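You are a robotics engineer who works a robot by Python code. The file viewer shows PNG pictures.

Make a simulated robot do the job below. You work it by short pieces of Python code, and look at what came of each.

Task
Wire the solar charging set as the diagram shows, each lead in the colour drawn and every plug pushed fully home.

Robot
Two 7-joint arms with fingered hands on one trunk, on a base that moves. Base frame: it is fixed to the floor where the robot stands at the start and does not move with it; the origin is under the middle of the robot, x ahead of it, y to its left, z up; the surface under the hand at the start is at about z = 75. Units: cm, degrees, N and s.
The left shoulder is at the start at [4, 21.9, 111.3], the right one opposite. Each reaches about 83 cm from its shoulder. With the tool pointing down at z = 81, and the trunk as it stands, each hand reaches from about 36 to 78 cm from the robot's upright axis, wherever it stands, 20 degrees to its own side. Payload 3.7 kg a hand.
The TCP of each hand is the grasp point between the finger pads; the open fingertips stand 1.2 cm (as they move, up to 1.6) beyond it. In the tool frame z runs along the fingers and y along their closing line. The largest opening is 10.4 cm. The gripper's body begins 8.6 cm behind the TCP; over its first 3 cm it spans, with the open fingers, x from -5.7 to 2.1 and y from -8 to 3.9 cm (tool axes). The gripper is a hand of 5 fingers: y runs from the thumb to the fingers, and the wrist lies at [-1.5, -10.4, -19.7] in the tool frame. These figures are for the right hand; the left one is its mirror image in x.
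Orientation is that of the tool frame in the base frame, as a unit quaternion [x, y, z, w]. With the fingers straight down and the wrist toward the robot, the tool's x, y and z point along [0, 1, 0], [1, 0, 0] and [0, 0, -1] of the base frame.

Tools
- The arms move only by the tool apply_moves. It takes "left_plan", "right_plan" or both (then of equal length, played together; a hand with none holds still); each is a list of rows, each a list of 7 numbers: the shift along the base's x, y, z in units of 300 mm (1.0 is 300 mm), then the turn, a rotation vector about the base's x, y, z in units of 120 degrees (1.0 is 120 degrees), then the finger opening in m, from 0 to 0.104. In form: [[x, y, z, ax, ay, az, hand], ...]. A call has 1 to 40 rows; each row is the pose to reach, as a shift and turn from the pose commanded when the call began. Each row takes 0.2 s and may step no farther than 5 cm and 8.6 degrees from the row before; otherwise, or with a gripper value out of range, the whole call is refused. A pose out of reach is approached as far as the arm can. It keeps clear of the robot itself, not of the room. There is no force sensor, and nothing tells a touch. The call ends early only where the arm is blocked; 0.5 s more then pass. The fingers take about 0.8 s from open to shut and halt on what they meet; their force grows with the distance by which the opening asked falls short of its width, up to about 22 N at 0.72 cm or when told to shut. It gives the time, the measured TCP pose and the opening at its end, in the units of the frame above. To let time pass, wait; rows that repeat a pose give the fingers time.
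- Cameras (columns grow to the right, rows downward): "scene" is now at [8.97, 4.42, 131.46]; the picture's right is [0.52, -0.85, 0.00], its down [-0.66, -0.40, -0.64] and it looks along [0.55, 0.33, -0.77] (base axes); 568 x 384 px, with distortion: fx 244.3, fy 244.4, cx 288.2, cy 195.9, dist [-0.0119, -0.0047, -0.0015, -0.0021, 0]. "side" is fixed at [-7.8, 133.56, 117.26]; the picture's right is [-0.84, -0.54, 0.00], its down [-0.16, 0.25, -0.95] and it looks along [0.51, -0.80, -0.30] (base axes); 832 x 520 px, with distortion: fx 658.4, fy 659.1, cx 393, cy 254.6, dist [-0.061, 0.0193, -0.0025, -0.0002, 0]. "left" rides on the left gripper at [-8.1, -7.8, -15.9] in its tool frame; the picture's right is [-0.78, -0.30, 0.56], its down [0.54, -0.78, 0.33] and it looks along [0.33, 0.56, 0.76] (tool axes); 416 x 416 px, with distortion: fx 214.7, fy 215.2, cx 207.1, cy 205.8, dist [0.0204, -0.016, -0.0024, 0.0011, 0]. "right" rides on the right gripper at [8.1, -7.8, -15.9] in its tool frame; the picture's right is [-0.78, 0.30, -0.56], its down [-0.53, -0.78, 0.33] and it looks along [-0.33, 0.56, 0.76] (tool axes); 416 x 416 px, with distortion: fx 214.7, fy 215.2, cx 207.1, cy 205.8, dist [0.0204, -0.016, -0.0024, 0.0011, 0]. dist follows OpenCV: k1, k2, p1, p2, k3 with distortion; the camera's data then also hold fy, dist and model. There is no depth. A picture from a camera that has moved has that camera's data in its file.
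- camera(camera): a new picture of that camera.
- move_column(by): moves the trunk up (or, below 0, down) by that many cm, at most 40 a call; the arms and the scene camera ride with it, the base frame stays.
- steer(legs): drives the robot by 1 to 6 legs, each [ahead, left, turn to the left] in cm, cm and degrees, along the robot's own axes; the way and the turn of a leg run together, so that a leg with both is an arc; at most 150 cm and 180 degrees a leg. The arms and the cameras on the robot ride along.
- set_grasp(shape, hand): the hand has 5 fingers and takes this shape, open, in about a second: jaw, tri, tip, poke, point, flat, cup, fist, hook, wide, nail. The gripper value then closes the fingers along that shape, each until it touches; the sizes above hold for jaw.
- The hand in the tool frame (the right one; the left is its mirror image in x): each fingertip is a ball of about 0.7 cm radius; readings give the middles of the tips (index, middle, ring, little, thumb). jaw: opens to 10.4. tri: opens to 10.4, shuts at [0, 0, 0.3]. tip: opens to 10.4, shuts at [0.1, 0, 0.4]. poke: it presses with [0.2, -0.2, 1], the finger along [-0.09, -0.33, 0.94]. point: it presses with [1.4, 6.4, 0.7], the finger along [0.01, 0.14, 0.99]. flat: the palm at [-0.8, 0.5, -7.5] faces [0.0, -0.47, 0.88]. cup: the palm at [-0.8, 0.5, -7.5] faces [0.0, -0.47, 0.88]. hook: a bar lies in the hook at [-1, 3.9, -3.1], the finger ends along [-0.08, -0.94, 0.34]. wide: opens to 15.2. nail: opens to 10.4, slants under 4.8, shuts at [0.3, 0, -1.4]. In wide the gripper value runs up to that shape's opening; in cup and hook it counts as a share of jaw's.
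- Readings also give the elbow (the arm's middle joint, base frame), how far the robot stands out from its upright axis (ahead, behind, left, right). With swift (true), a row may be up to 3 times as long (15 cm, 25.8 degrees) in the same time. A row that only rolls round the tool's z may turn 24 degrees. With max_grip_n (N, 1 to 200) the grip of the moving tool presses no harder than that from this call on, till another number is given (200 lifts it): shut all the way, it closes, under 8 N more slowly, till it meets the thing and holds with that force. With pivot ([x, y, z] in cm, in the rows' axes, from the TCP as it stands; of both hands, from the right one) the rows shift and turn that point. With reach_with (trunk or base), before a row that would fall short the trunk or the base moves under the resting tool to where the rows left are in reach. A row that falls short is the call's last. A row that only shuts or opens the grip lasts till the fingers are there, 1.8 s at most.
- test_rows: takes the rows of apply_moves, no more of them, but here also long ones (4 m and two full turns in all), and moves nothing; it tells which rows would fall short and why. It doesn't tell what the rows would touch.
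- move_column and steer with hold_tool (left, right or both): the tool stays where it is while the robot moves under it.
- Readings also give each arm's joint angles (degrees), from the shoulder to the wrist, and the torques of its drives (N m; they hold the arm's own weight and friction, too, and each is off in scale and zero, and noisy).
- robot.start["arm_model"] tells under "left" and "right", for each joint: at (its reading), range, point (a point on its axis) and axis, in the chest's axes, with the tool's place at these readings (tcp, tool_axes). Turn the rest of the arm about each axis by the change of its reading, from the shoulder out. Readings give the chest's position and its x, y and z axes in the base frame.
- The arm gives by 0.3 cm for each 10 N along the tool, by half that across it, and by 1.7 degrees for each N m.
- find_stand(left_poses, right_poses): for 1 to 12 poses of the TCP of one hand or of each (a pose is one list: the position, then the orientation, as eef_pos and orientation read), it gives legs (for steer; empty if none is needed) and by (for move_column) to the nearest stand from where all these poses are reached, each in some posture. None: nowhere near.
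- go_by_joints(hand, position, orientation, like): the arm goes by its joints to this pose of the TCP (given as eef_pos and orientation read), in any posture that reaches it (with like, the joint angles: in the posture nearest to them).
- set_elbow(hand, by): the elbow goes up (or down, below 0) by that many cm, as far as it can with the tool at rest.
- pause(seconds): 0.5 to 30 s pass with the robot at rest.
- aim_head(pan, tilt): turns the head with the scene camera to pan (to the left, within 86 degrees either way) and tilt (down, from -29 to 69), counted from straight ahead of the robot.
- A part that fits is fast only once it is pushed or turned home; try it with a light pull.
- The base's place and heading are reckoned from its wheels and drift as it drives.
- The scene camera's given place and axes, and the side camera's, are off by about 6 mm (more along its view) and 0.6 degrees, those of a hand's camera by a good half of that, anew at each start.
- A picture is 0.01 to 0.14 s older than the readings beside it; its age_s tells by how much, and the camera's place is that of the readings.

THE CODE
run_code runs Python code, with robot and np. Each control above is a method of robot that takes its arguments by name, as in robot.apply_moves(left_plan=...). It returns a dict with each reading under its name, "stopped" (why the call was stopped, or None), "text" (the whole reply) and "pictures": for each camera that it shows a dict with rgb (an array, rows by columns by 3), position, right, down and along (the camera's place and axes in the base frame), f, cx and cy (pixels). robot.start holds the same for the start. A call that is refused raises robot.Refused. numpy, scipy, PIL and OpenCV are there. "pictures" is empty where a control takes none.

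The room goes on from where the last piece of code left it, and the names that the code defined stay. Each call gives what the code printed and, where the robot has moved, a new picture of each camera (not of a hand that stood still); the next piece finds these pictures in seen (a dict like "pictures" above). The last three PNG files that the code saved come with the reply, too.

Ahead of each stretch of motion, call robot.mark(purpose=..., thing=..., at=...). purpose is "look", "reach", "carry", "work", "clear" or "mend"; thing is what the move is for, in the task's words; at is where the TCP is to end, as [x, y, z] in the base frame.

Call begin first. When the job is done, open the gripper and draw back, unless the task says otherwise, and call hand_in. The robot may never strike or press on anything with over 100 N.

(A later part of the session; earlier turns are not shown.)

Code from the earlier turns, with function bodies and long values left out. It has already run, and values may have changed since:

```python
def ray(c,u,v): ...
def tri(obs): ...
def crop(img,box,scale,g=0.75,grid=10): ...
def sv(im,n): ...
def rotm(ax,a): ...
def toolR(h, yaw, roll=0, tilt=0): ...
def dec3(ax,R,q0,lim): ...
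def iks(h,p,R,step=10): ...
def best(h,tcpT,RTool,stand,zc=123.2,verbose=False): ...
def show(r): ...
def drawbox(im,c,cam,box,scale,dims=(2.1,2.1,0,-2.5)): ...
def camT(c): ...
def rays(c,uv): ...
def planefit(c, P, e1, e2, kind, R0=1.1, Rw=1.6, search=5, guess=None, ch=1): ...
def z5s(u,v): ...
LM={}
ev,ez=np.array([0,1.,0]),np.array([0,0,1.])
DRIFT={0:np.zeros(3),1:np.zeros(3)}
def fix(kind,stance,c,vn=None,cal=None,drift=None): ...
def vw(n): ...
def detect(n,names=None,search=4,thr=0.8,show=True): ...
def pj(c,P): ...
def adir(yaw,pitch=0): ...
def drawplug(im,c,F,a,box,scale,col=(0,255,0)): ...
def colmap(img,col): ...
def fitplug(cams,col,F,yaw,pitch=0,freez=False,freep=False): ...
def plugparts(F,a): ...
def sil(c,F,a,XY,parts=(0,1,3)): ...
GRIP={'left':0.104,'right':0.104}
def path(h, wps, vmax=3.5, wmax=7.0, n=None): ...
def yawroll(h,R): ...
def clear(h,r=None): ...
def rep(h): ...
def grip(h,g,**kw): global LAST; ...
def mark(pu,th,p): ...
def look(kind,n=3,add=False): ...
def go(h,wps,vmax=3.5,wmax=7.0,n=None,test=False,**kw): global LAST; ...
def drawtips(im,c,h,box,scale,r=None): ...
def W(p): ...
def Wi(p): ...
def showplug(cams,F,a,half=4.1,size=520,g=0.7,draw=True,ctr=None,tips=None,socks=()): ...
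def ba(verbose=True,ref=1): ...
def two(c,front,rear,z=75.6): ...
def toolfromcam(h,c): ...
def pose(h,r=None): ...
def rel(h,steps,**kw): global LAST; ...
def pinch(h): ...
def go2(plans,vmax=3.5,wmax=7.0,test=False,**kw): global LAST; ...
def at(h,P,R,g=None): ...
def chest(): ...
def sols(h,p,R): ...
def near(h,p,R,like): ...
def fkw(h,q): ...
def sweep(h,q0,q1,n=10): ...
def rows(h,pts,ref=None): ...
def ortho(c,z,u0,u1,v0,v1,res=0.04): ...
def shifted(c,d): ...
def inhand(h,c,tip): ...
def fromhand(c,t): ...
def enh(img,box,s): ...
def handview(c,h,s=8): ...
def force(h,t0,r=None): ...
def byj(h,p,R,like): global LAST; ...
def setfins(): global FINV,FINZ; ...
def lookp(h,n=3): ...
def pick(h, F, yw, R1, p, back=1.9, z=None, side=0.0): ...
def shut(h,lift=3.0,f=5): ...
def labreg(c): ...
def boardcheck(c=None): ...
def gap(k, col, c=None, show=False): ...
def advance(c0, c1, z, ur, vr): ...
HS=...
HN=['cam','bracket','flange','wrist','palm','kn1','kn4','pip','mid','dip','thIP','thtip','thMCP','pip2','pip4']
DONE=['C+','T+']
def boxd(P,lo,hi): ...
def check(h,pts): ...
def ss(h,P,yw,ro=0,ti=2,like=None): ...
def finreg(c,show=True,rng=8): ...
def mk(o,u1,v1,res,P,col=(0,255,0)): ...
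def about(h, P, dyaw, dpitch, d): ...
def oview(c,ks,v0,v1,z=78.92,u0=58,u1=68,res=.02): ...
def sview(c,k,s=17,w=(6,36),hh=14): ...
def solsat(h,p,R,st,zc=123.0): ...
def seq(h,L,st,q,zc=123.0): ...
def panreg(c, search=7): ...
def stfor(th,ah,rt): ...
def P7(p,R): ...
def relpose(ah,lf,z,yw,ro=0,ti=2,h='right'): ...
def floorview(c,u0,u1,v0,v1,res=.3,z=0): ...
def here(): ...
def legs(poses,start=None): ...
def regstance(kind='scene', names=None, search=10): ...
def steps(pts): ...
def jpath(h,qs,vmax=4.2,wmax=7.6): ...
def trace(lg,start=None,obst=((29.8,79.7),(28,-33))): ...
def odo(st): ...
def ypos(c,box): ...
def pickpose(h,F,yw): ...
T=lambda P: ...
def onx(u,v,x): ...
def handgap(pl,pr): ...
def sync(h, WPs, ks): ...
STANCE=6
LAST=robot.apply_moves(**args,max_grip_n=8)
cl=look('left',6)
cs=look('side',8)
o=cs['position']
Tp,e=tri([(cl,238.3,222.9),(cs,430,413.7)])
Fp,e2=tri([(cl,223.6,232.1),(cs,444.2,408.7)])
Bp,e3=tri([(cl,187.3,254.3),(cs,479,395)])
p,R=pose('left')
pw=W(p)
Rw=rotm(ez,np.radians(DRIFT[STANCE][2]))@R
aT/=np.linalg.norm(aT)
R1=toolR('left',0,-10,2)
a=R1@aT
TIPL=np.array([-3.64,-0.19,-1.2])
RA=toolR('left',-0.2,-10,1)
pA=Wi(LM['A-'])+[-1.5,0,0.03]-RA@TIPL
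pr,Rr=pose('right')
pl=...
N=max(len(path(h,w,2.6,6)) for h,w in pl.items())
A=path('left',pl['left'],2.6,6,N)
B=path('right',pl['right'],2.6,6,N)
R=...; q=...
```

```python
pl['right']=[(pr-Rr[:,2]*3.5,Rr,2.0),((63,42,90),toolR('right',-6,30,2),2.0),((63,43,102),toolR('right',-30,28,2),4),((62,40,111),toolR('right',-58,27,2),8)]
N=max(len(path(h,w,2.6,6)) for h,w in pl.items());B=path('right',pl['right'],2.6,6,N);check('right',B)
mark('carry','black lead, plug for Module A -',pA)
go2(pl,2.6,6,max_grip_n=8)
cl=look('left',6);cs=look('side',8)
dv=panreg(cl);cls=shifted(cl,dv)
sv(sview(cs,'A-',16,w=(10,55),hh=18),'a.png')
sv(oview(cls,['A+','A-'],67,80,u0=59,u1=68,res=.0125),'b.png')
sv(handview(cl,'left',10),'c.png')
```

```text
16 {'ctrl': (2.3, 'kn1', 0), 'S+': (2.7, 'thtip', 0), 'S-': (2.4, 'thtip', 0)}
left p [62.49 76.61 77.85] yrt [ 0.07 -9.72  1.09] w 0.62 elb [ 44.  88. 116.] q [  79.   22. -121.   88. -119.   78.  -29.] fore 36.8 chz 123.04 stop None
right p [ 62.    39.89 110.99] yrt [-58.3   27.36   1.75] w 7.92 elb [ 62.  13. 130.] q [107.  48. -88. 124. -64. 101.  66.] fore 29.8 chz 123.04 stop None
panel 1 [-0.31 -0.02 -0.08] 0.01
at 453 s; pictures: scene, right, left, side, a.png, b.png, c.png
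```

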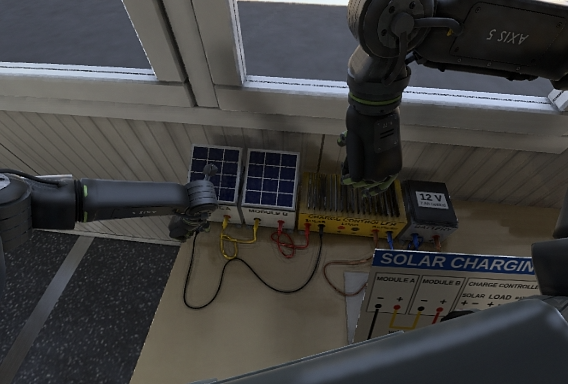

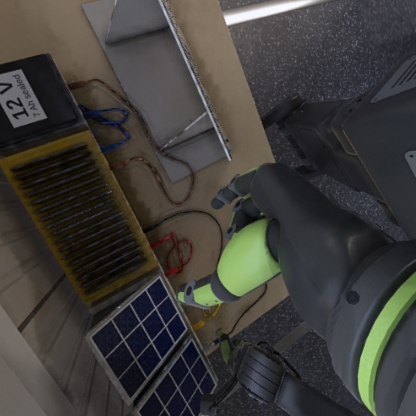

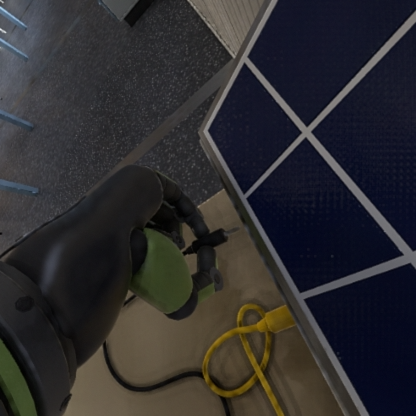

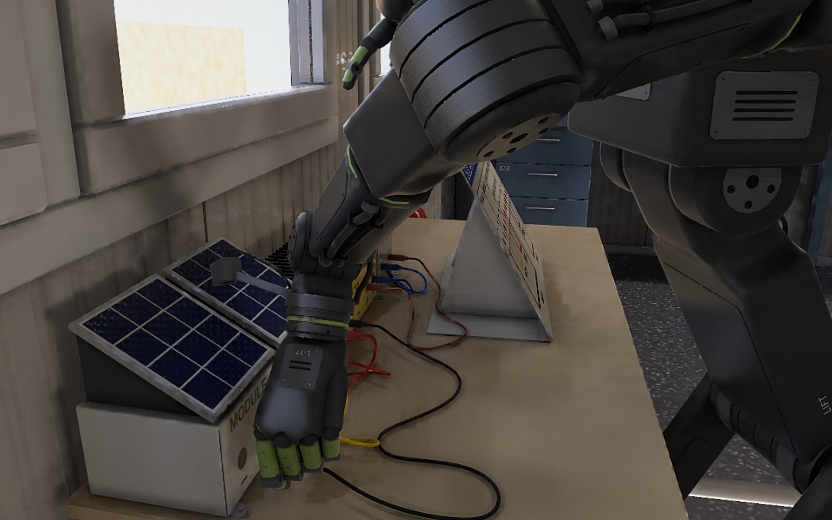

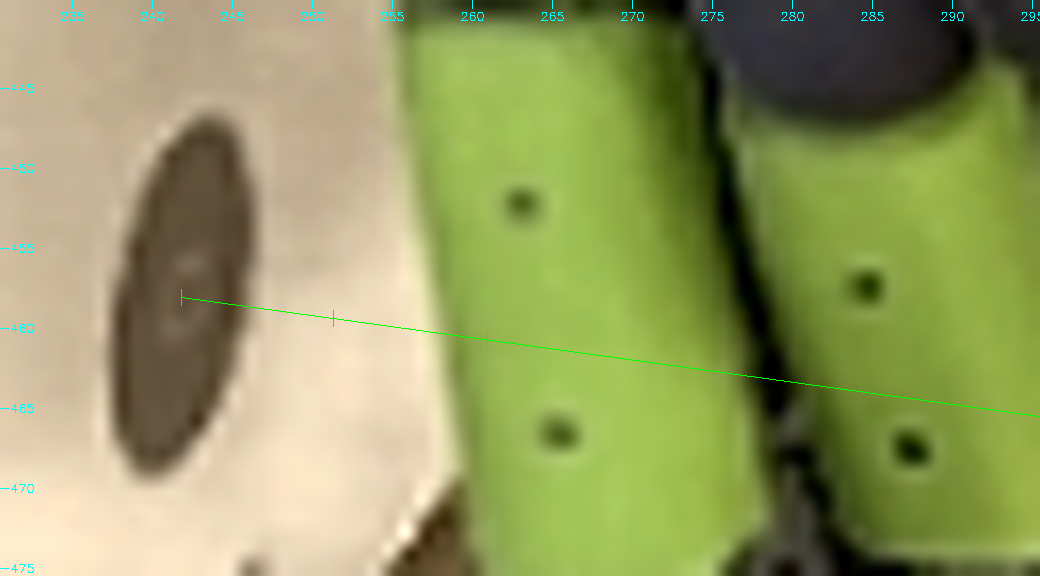

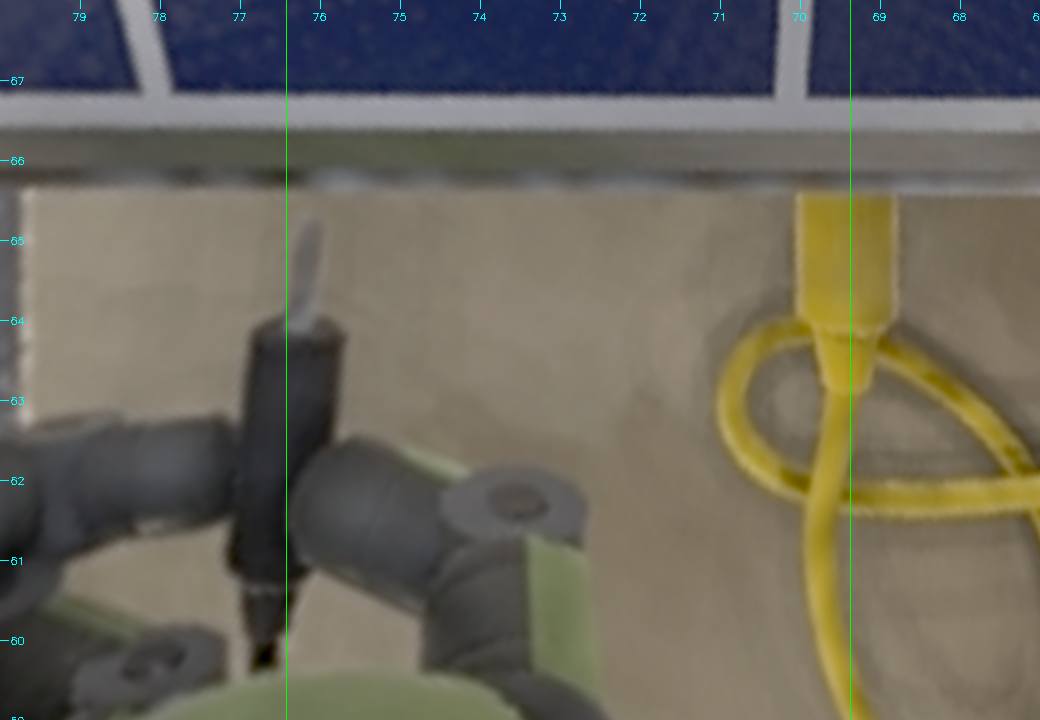

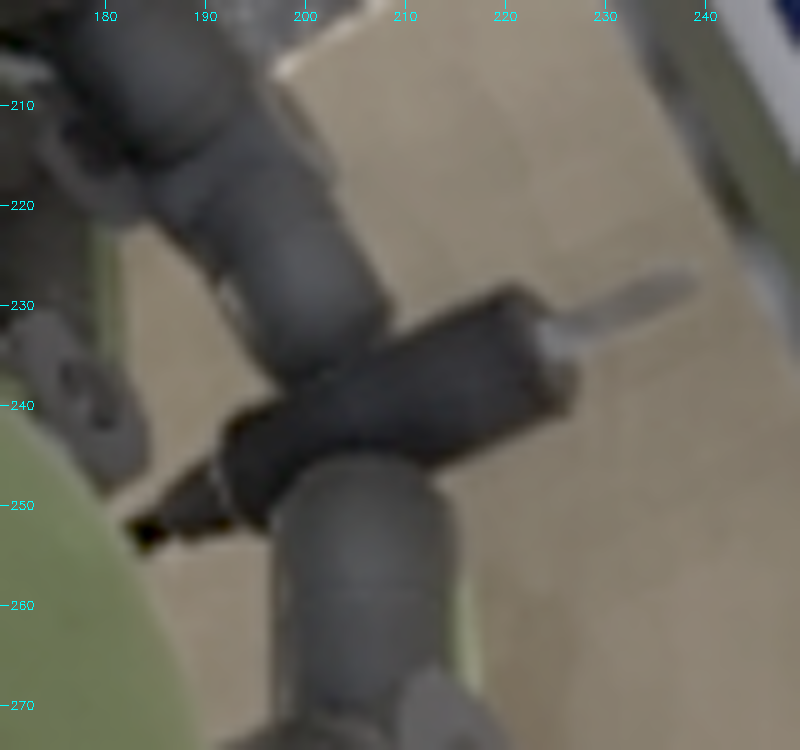

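```python
p,R=pose('left');pw=W(p);Rw=rotm(ez,np.radians(DRIFT[STANCE][2]))@R
print(LAST['left_fingertips'][0],LAST['left_fingertips'][4])
def onzt(c,u,v,z):
    o,d=ray(c,u,v);o=Rw.T@(o-pw);d=Rw.T@d;return o+d*(z-o[2])/d[2]
for z in (-1.2,-1.45): print(z,onzt(cl,239.3,227.3,z),onzt(cl,223.6,234.3,z),onzt(cl,186.8,251.5,z))
for yw in (0,4,7):
    for ti in (1,3):
        Rr_=toolR('left',yw,-10,ti);print(yw,ti,end=' ');check('left',[at('left',Wi(LM['A-'])+[-2.6,0,0],Rr_)])
cr=look('right',8);c=look('scene',8)
uv=pj(cr,LM['A-'][None])[0];a=crop(cr['rgb'],(uv[0]-15,uv[1]-25,uv[0]+35,uv[1]+25),12,.55,5)
uv=pj(c,LM['A-'][None])[0];b=crop(c['rgb'],(uv[0]-25,uv[1]-20,uv[0]+25,uv[1]+30),12,.55,5)
sv(np.hstack([a,b]),'a.png');sv(crop(cs['rgb'],(190,360,360,520),5,.7),'b.png')
print(panreg(cl,12))
```

```text
[-0.37, 0.92, -1.33] [-0.25, -1.36, -1.55]
-1.2 [-3.65 -0.61 -1.2 ] [-2.22 -0.42 -1.2 ] [ 1.59  0.03 -1.2 ]
-1.45 [-3.73 -0.74 -1.45] [-2.33 -0.54 -1.45] [ 1.42 -0.1  -1.45]
0 1 1 {'modules': (0.5, 'kn1', 0), 'mod2': (2.3, 'cam', 0), 'A+': (1.7, 'thIP', 0)}
0 3 1 {'modules': (0.7, 'kn1', 0), 'mod2': (2.6, 'cam', 0), 'A+': (1.7, 'thIP', 0)}
4 1 1 {'modules': (0.5, 'thMCP', 0), 'mod2': (2.3, 'cam', 0), 'A+': (1.7, 'thIP', 0)}
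4 3 1 {'modules': (0.7, 'thMCP', 0), 'mod2': (2.6, 'cam', 0), 'A+': (1.7, 'thIP', 0)}
7 1 1 {'modules': (0.3, 'thMCP', 0), 'mod2': (2.3, 'cam', 0), 'A+': (1.8, 'thIP', 0)}
7 3 1 {'modules': (0.5, 'thMCP', 0), 'mod2': (2.6, 'cam', 0), 'A+': (1.7, 'thIP', 0)}
panel 1 [-0.31 -0.02 -0.08] 0.01
[-0.31 -0.02 -0.08]
at 453 s; pictures: a.png, b.png
```

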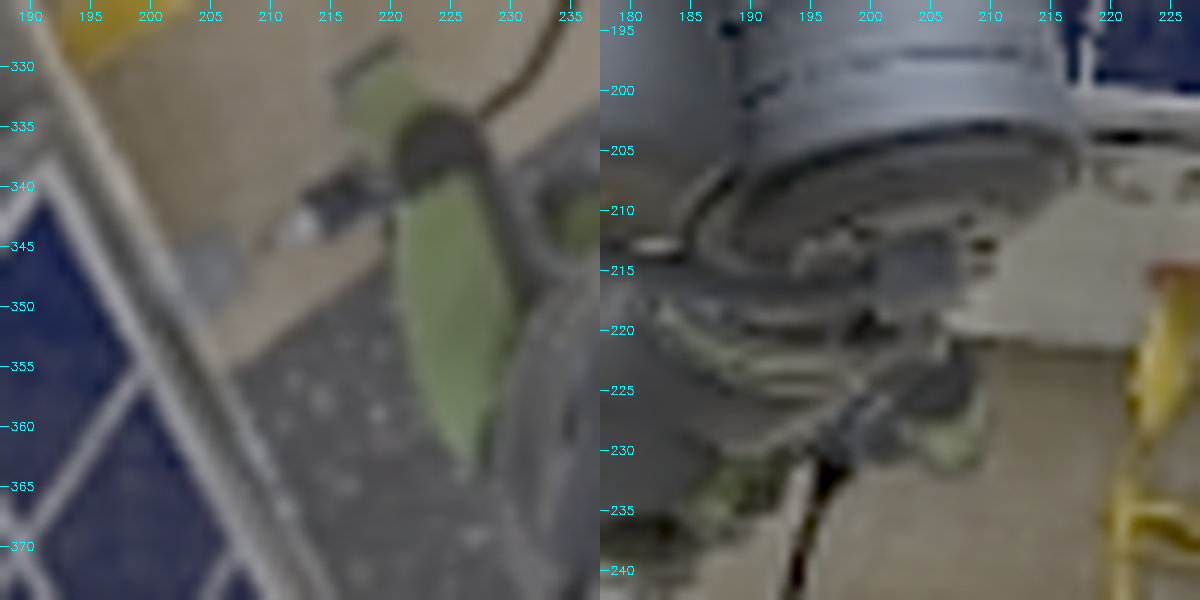

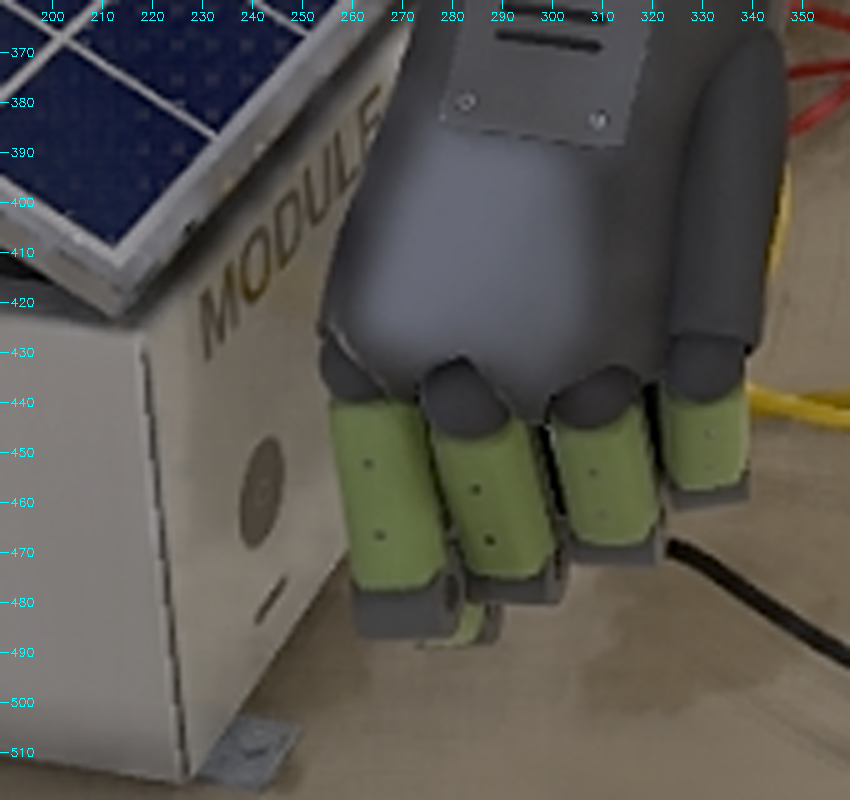

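```python
P=p+R@[-0.3,-0.2,-1.2]
w=about('left',P,6.5,-1.0,[0.65,-0.05,-0.1])
mark('work','black lead, plug into Module A -',w[0]+[2,0,0])
go('left',[w],n=4)
cl=look('left',6);cs=look('side',8)
dv=panreg(cl);cls=shifted(cl,dv)
sv(sview(cs,'A-',22,w=(10,32),hh=15),'a.png')
sv(oview(cls,['A+','A-'],67,80,u0=59,u1=68,res=.0125),'b.png')
sv(handview(cl,'left',10),'c.png')
```

```text
left p [62.9  76.52 77.77] yrt [ 6.17 -9.73  0.01] w 0.62 elb [ 45.  87. 116.] q [  78.   21. -119.   84. -115.   80.  -28.] fore 37.1 chz 123.04 stop None
panel 1 [-0.09 -0.09 -0.04] 0.01
at 454 s; pictures: scene, left, side, a.png, b.png, c.png
```

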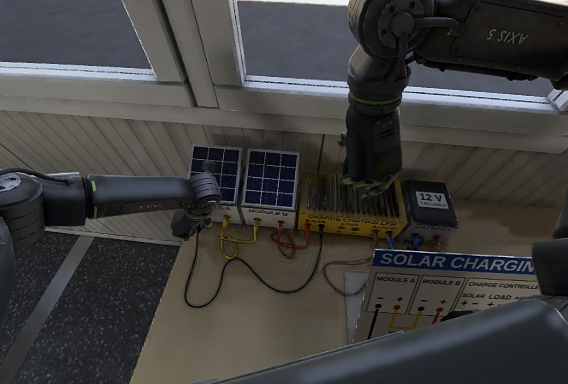

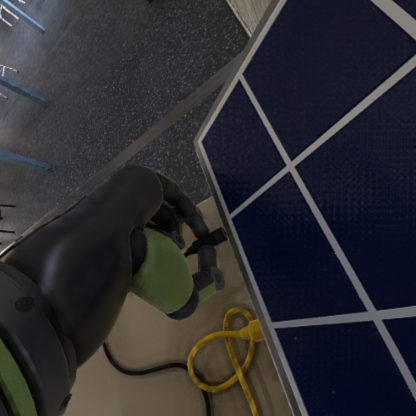

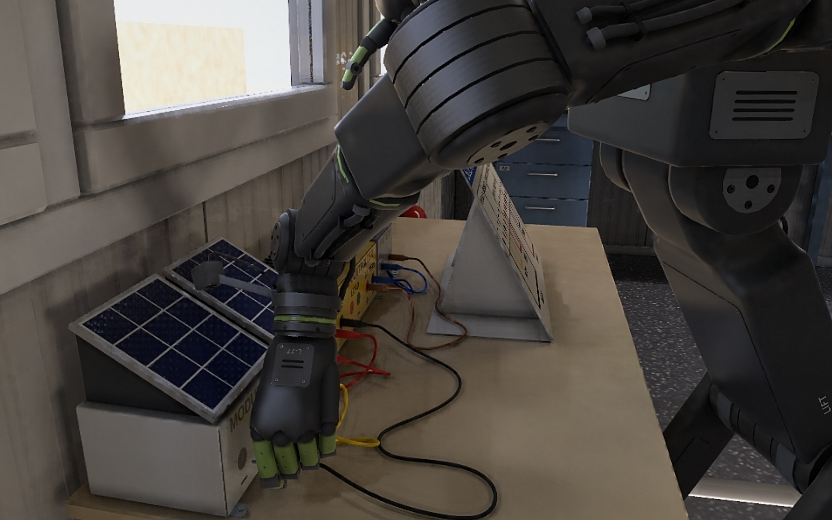

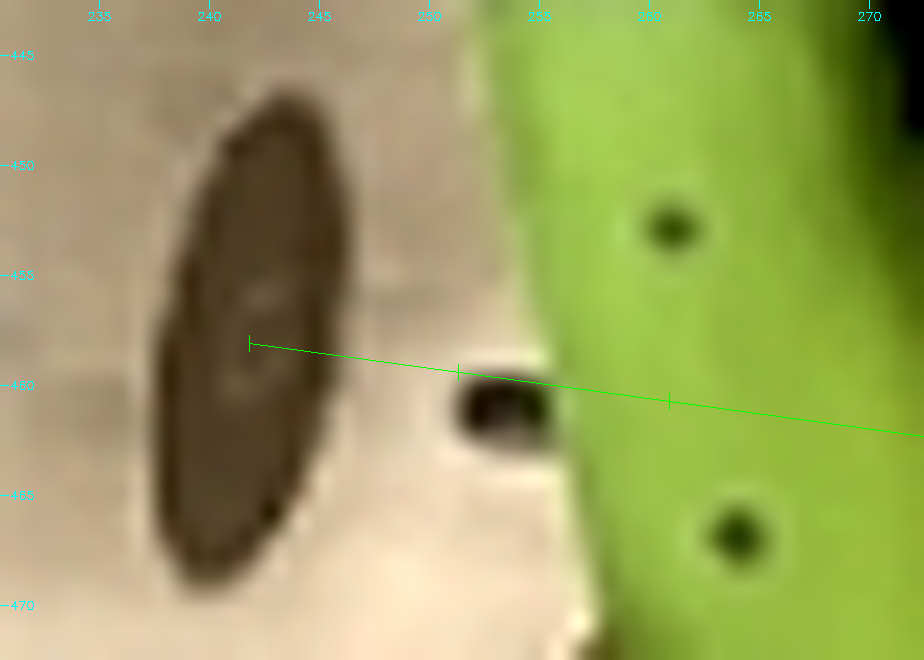

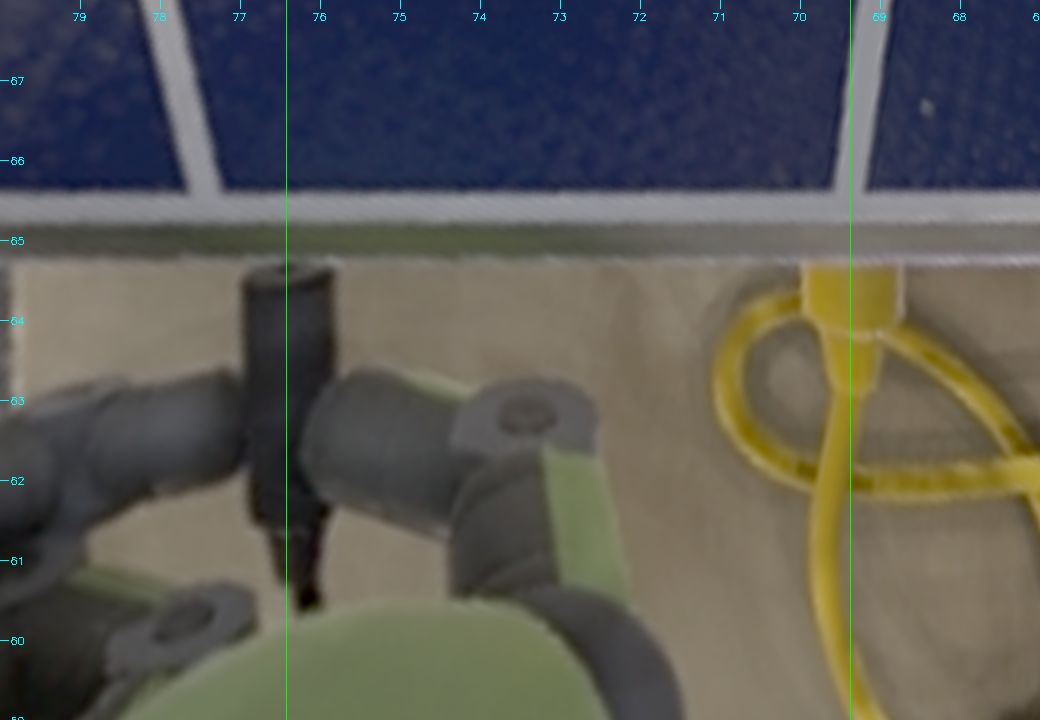

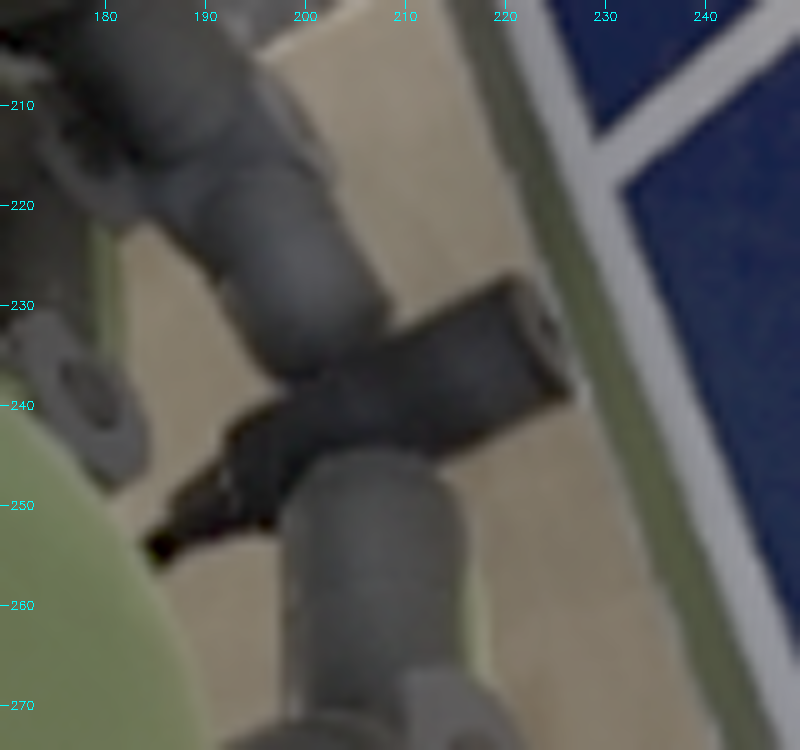

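```python
rel('left',[(0.2,-0.05,0.08),(0.4,-0.09,0.14)])
T0=np.array(LAST['left_joint torques'])
cl=look('left',6);cs=look('side',8)
dv=panreg(cl);cls=shifted(cl,dv)
sv(sview(cs,'A-',22,w=(10,32),hh=15),'a.png')
sv(oview(cls,['A+','A-'],67,80,u0=59,u1=66,res=.0125),'b.png')
```

```text
left p [63.38 76.49 77.74] yrt [ 6.19 -9.68 -0.05] w 0.62 elb [ 45.  86. 116.] q [  78.   20. -118.   83. -114.   80.  -28.] fore 37.2 chz 123.04 stop None
   tips [-0.37, 0.92, -1.33] [-0.33, -1.3, -1.49] tq [15.66, 0.32, 5.52, 0.23, -0.11, 0.3, -0.11] t 454.7
panel 2 [-0.16 -0.11  0.1 ] 0.07
at 455 s; pictures: scene, left, side, a.png, b.png
```

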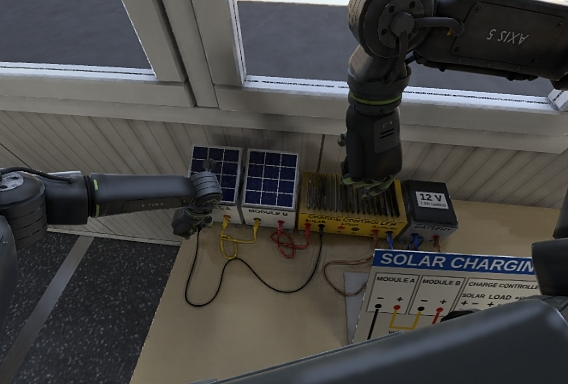

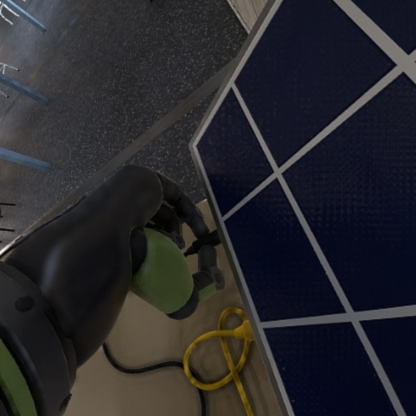

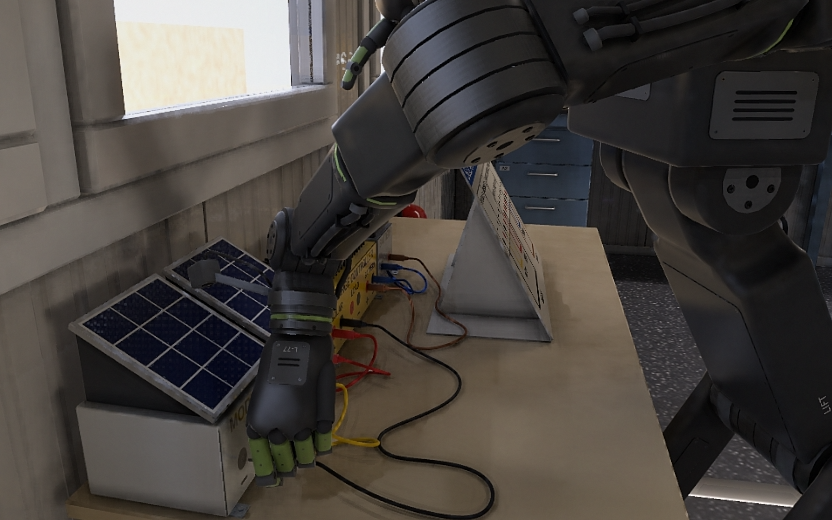

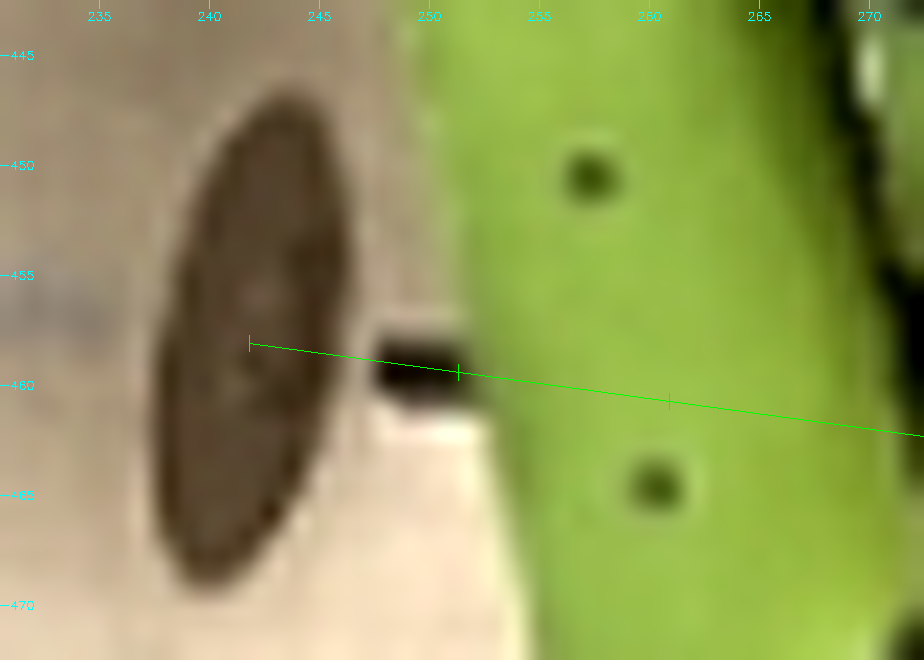

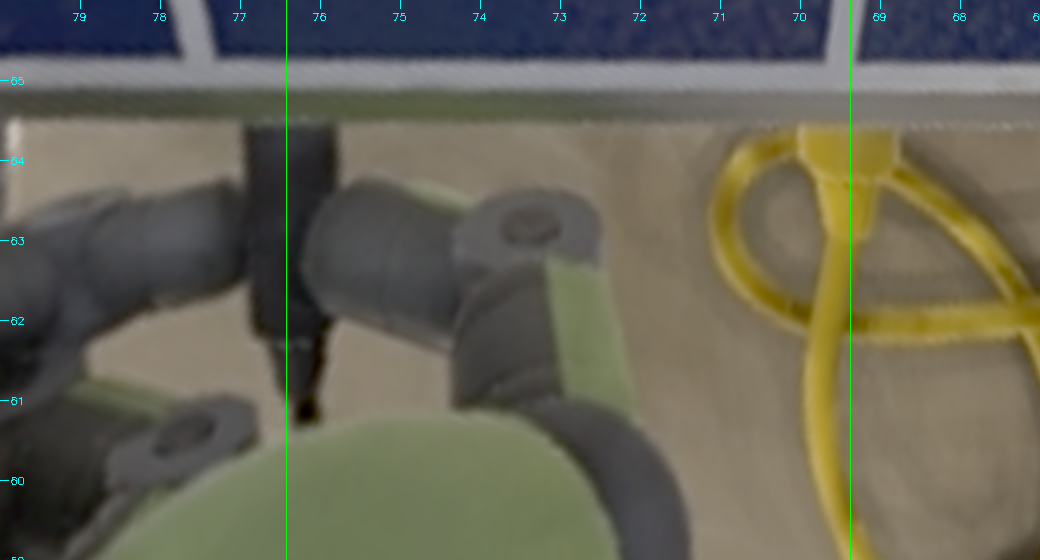

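```python
rel('left',[(0.4,0.0,0),(0.8,0.01,0),(1.15,0.03,0)])
Fo=force('left',T0);print('F',Fo)
if abs(Fo[0])<4.8:
    rel('left',[(0.4,0.02,0),(0.8,0.04,0)]);print('F',force('left',T0))
cl=look('left',6);cs=look('side',8)
dv=panreg(cl);cls=shifted(cl,dv)
sv(sview(cs,'A-',22,w=(10,32),hh=15),'a.png')
sv(oview(cls,['A+','A-'],67,80,u0=59,u1=66,res=.0125),'b.png')
```

```text
left p [64.48 76.39 77.89] yrt [ 6.18 -9.75 -0.12] w 0.62 elb [ 45.  86. 115.] q [  78.   19. -118.   80. -114.   80.  -30.] fore 37.5 chz 123.04 stop None
   tips [-0.37, 0.92, -1.33] [-0.19, -1.23, -1.48] tq [16.2, -0.2, 6.31, -0.48, -0.8, -0.03, -0.02] t 455.5
F [ 3.51  0.32 -1.25]
left p [64.94 76.53 77.75] yrt [ 6.12 -9.76 -0.23] w 0.61 elb [ 46.  86. 115.] q [  77.   18. -118.   78. -113.   80.  -31.] fore 37.8 chz 122.97 stop None
   tips [-0.37, 0.92, -1.33] [-0.1, -1.31, -1.49] tq [18.24, -0.82, 7.19, -1.18, -1.47, -0.43, 0.13] t 456.2
F [ 7.24  0.37 -0.22]
panel 3 [-0.18 -0.02  0.04] 0.26
at 456 s; pictures: scene, left, side, a.png, b.png
```

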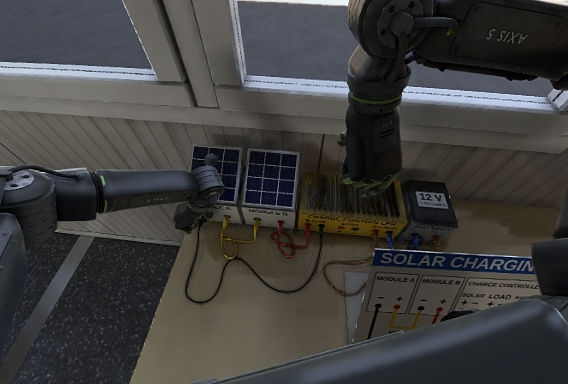

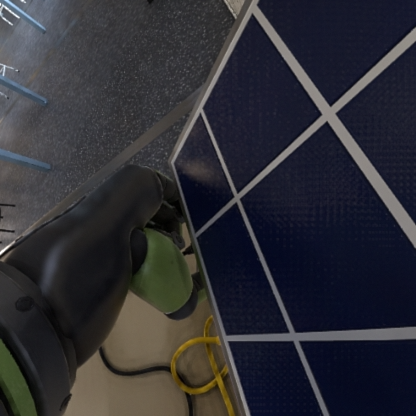

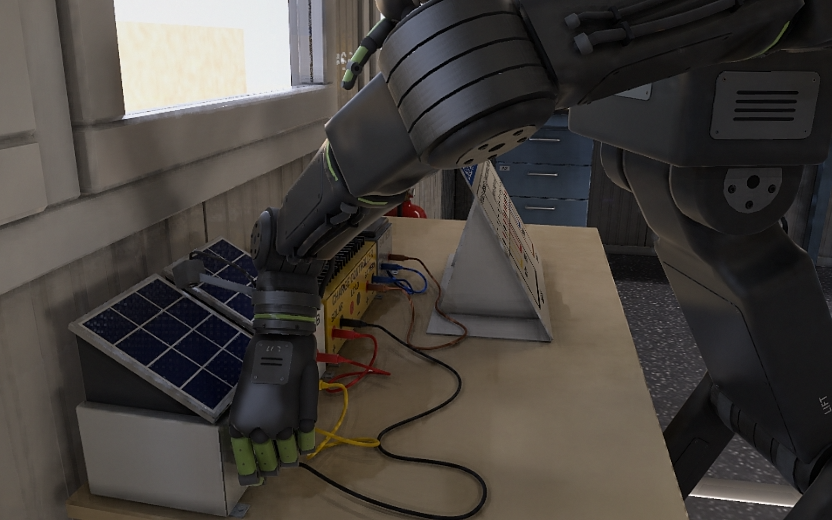

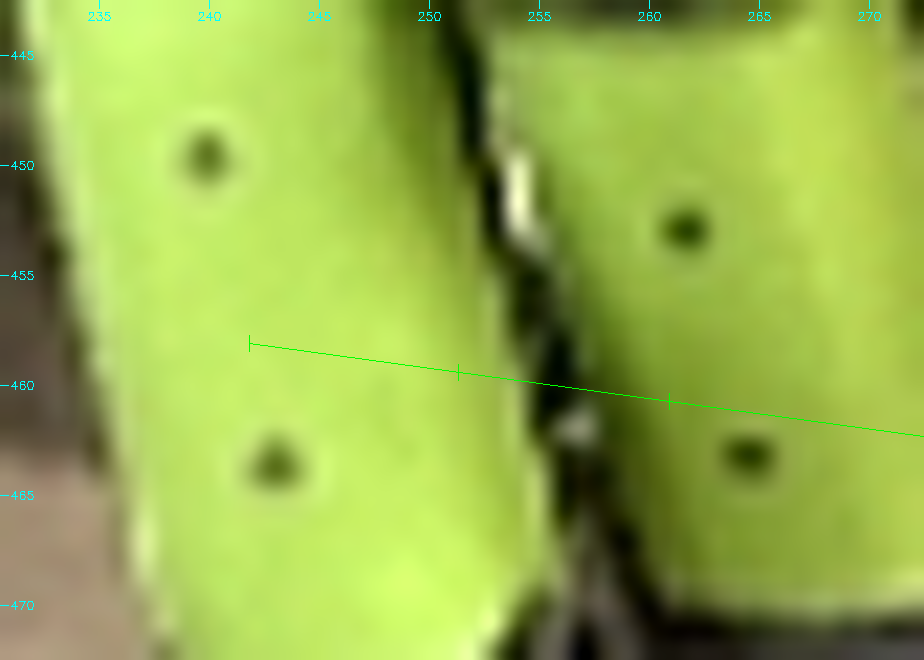

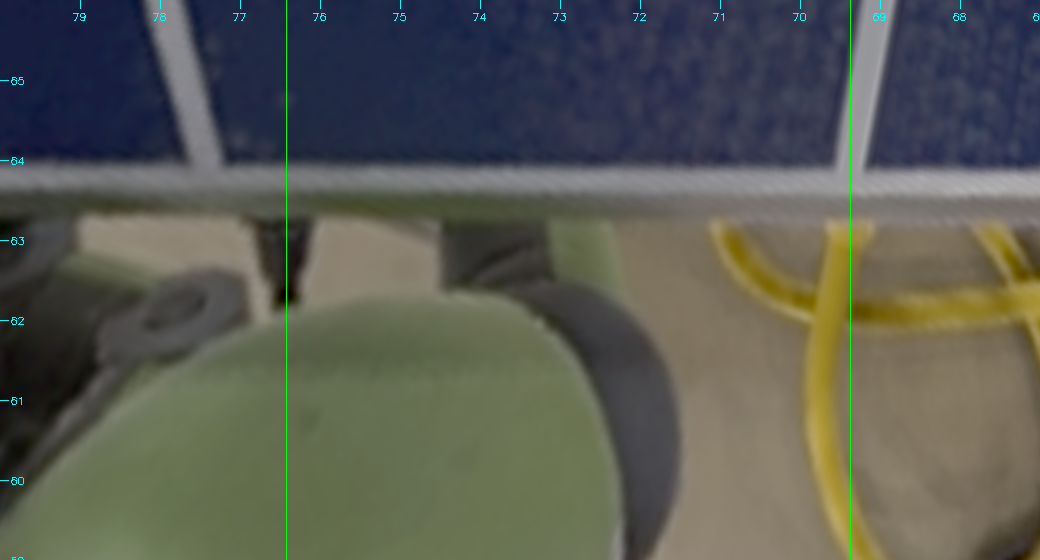

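```python
p,R=pose('left');P=p+R@[-0.3,-0.2,-1.3]
def rowrel(d,dyaw,dpitch,g):
    q,Q=about('left',P,dyaw,dpitch,d);return (q,Q,g)
pts=[rowrel([-.4,0,0],0,0,0),rowrel([-.4,0,0],0,0,2.0),rowrel([-1.2,0,-.07],-2,1,2.0),rowrel([-1.9,0,-.14],-4,2,2.0)]
rw=rows('left',pts);print(np.round(rw,4))
LAST=robot.apply_moves(left_plan=rw,max_grip_n=5);GRIP['left']=rw[-1][6];rep('left')
cl=look('left',6);cs=look('side',8)
dv=panreg(cl);cls=shifted(cl,dv)
sv(sview(cs,'A-',22,w=(10,32),hh=15),'a.png')
sv(oview(cls,['A+','A-'],67,80,u0=59,u1=66,res=.0125),'b.png')
print(LAST['left_fingertips'][0],LAST['left_fingertips'][4],force('left',T0))
```

```text
[[-0.01 -0.    0.    0.    0.    0.    0.  ]
 [-0.01 -0.    0.    0.    0.    0.    0.02]
 [-0.04 -0.01 -0.    0.   -0.01 -0.02  0.02]
 [-0.06 -0.02 -0.01  0.01 -0.02 -0.03  0.02]]
left p [63.37 76.56 77.68] yrt [  2.52 -10.17   1.77] w 2.06 elb [ 45.  87. 116.] q [  78.   22. -120.   86. -118.   78.  -28.] fore 37.1 chz 122.8 stop None
panel 2 [-0.1  -0.01  0.03] 0.07
[-0.33, 1.8, -1.39] [-0.27, -1.82, -1.45] [ 0.03  0.45 -1.09]
at 458 s; pictures: scene, left, side, a.png, b.png
```

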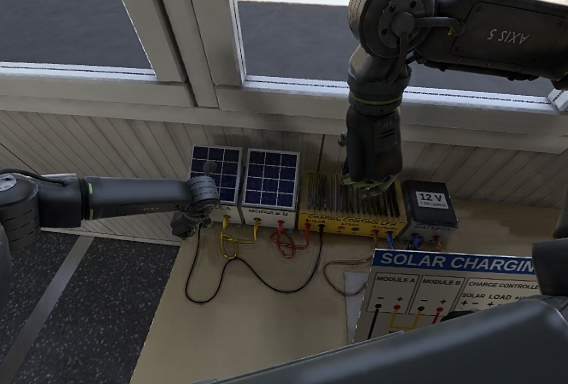

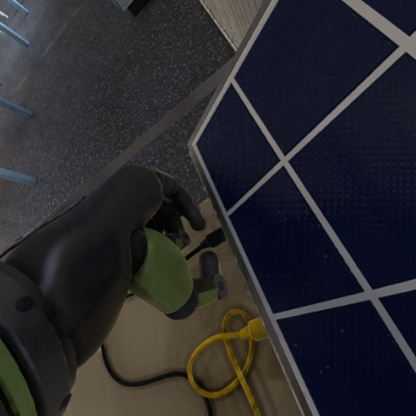

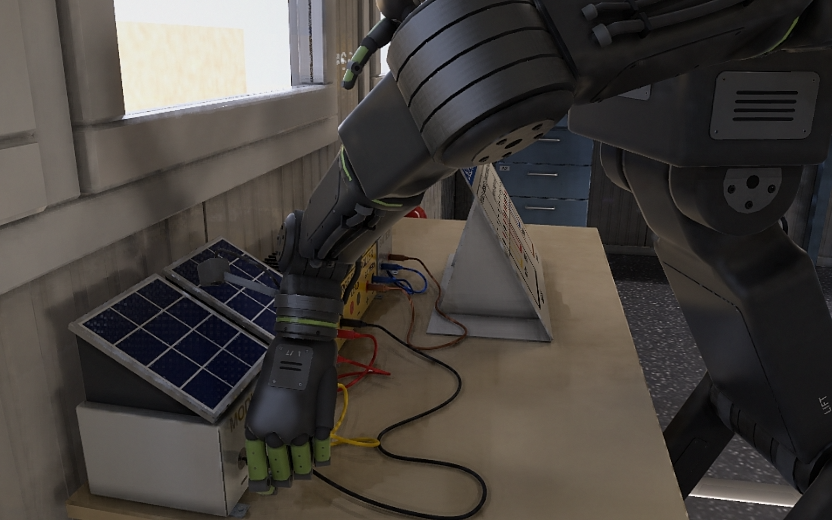

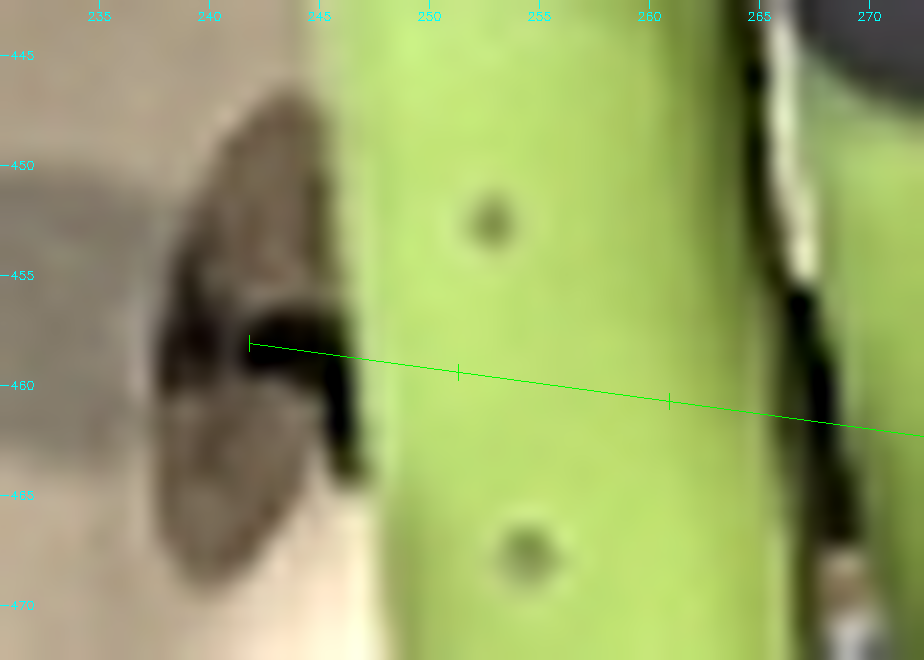

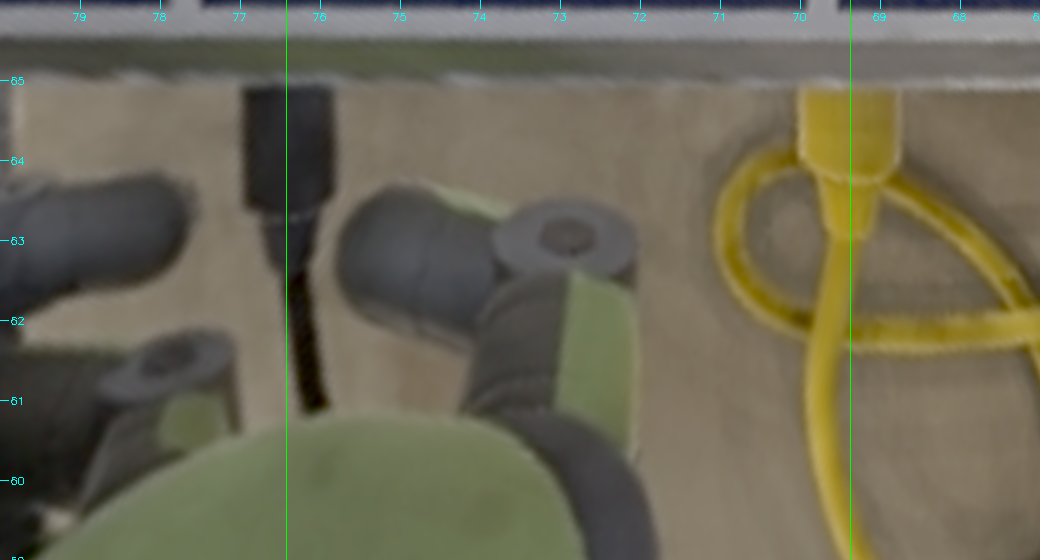

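```python
rel('left',[(-0.2,-0.03,0,2.0),(-0.2,-0.03,0,0.0)],max_grip_n=22)
print('F',force('left',T0))
c1=look('left',4);s1=look('side',6)
tp_=np.array(LAST['left_fingertips']);ok=abs(tp_[0][1]-tp_[4][1])<2.1
sv(oview(shifted(c1,panreg(c1)),['A+','A-'],67,80,u0=59,u1=66,res=.0125),'c.png')
if ok:
    rel('left',[(0.4,0,0.05),(0.85,0,0.11),(1.25,0,0.17),(1.6,0,0.22)])
    print('F',force('left',T0))
cl=look('left',6);cs=look('side',8)
dv=panreg(cl);cls=shifted(cl,dv)
sv(np.vstack([sview(x,'A-',16,w=(10,32),hh=15) for x in (s1,cs)]),'a.png')
sv(oview(cls,['A+','A-'],67,80,u0=59,u1=66,res=.0125),'b.png')
```

```text
left p [63.12 76.43 77.59] yrt [  2.52 -10.1    1.74] w 0.26 elb [ 44.  87. 116.] q [  78.   22. -120.   86. -118.   78.  -28.] fore 36.9 chz 122.8 stop None
   tips [-0.39, 0.61, -1.44] [-0.21, -1.07, -1.63] tq [15.67, 0.95, 6.07, 0.5, -0.68, 0.1, 0.04] t 459.6
F [ 1.73  0.16 -0.71]
panel 1 [-0.04  0.12  0.05] 0.01
left p [63.79 76.62 77.7 ] yrt [  2.4  -10.03   1.39] w 0.03 elb [ 45.  87. 116.] q [  78.   20. -119.   83. -117.   78.  -30.] fore 37.3 chz 123.03 stop None
   tips [-0.39, 0.45, -1.4] [-0.23, -0.99, -1.63] tq [22.76, -3.58, 10.99, -3.06, -4.22, -1.62, 0.6] t 460.7
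F [20.49 -0.36  0.02]
panel 2 [-0.08  0.02 -0.02] 0.42
at 461 s; pictures: scene, left, side, c.png, a.png, b.png
```

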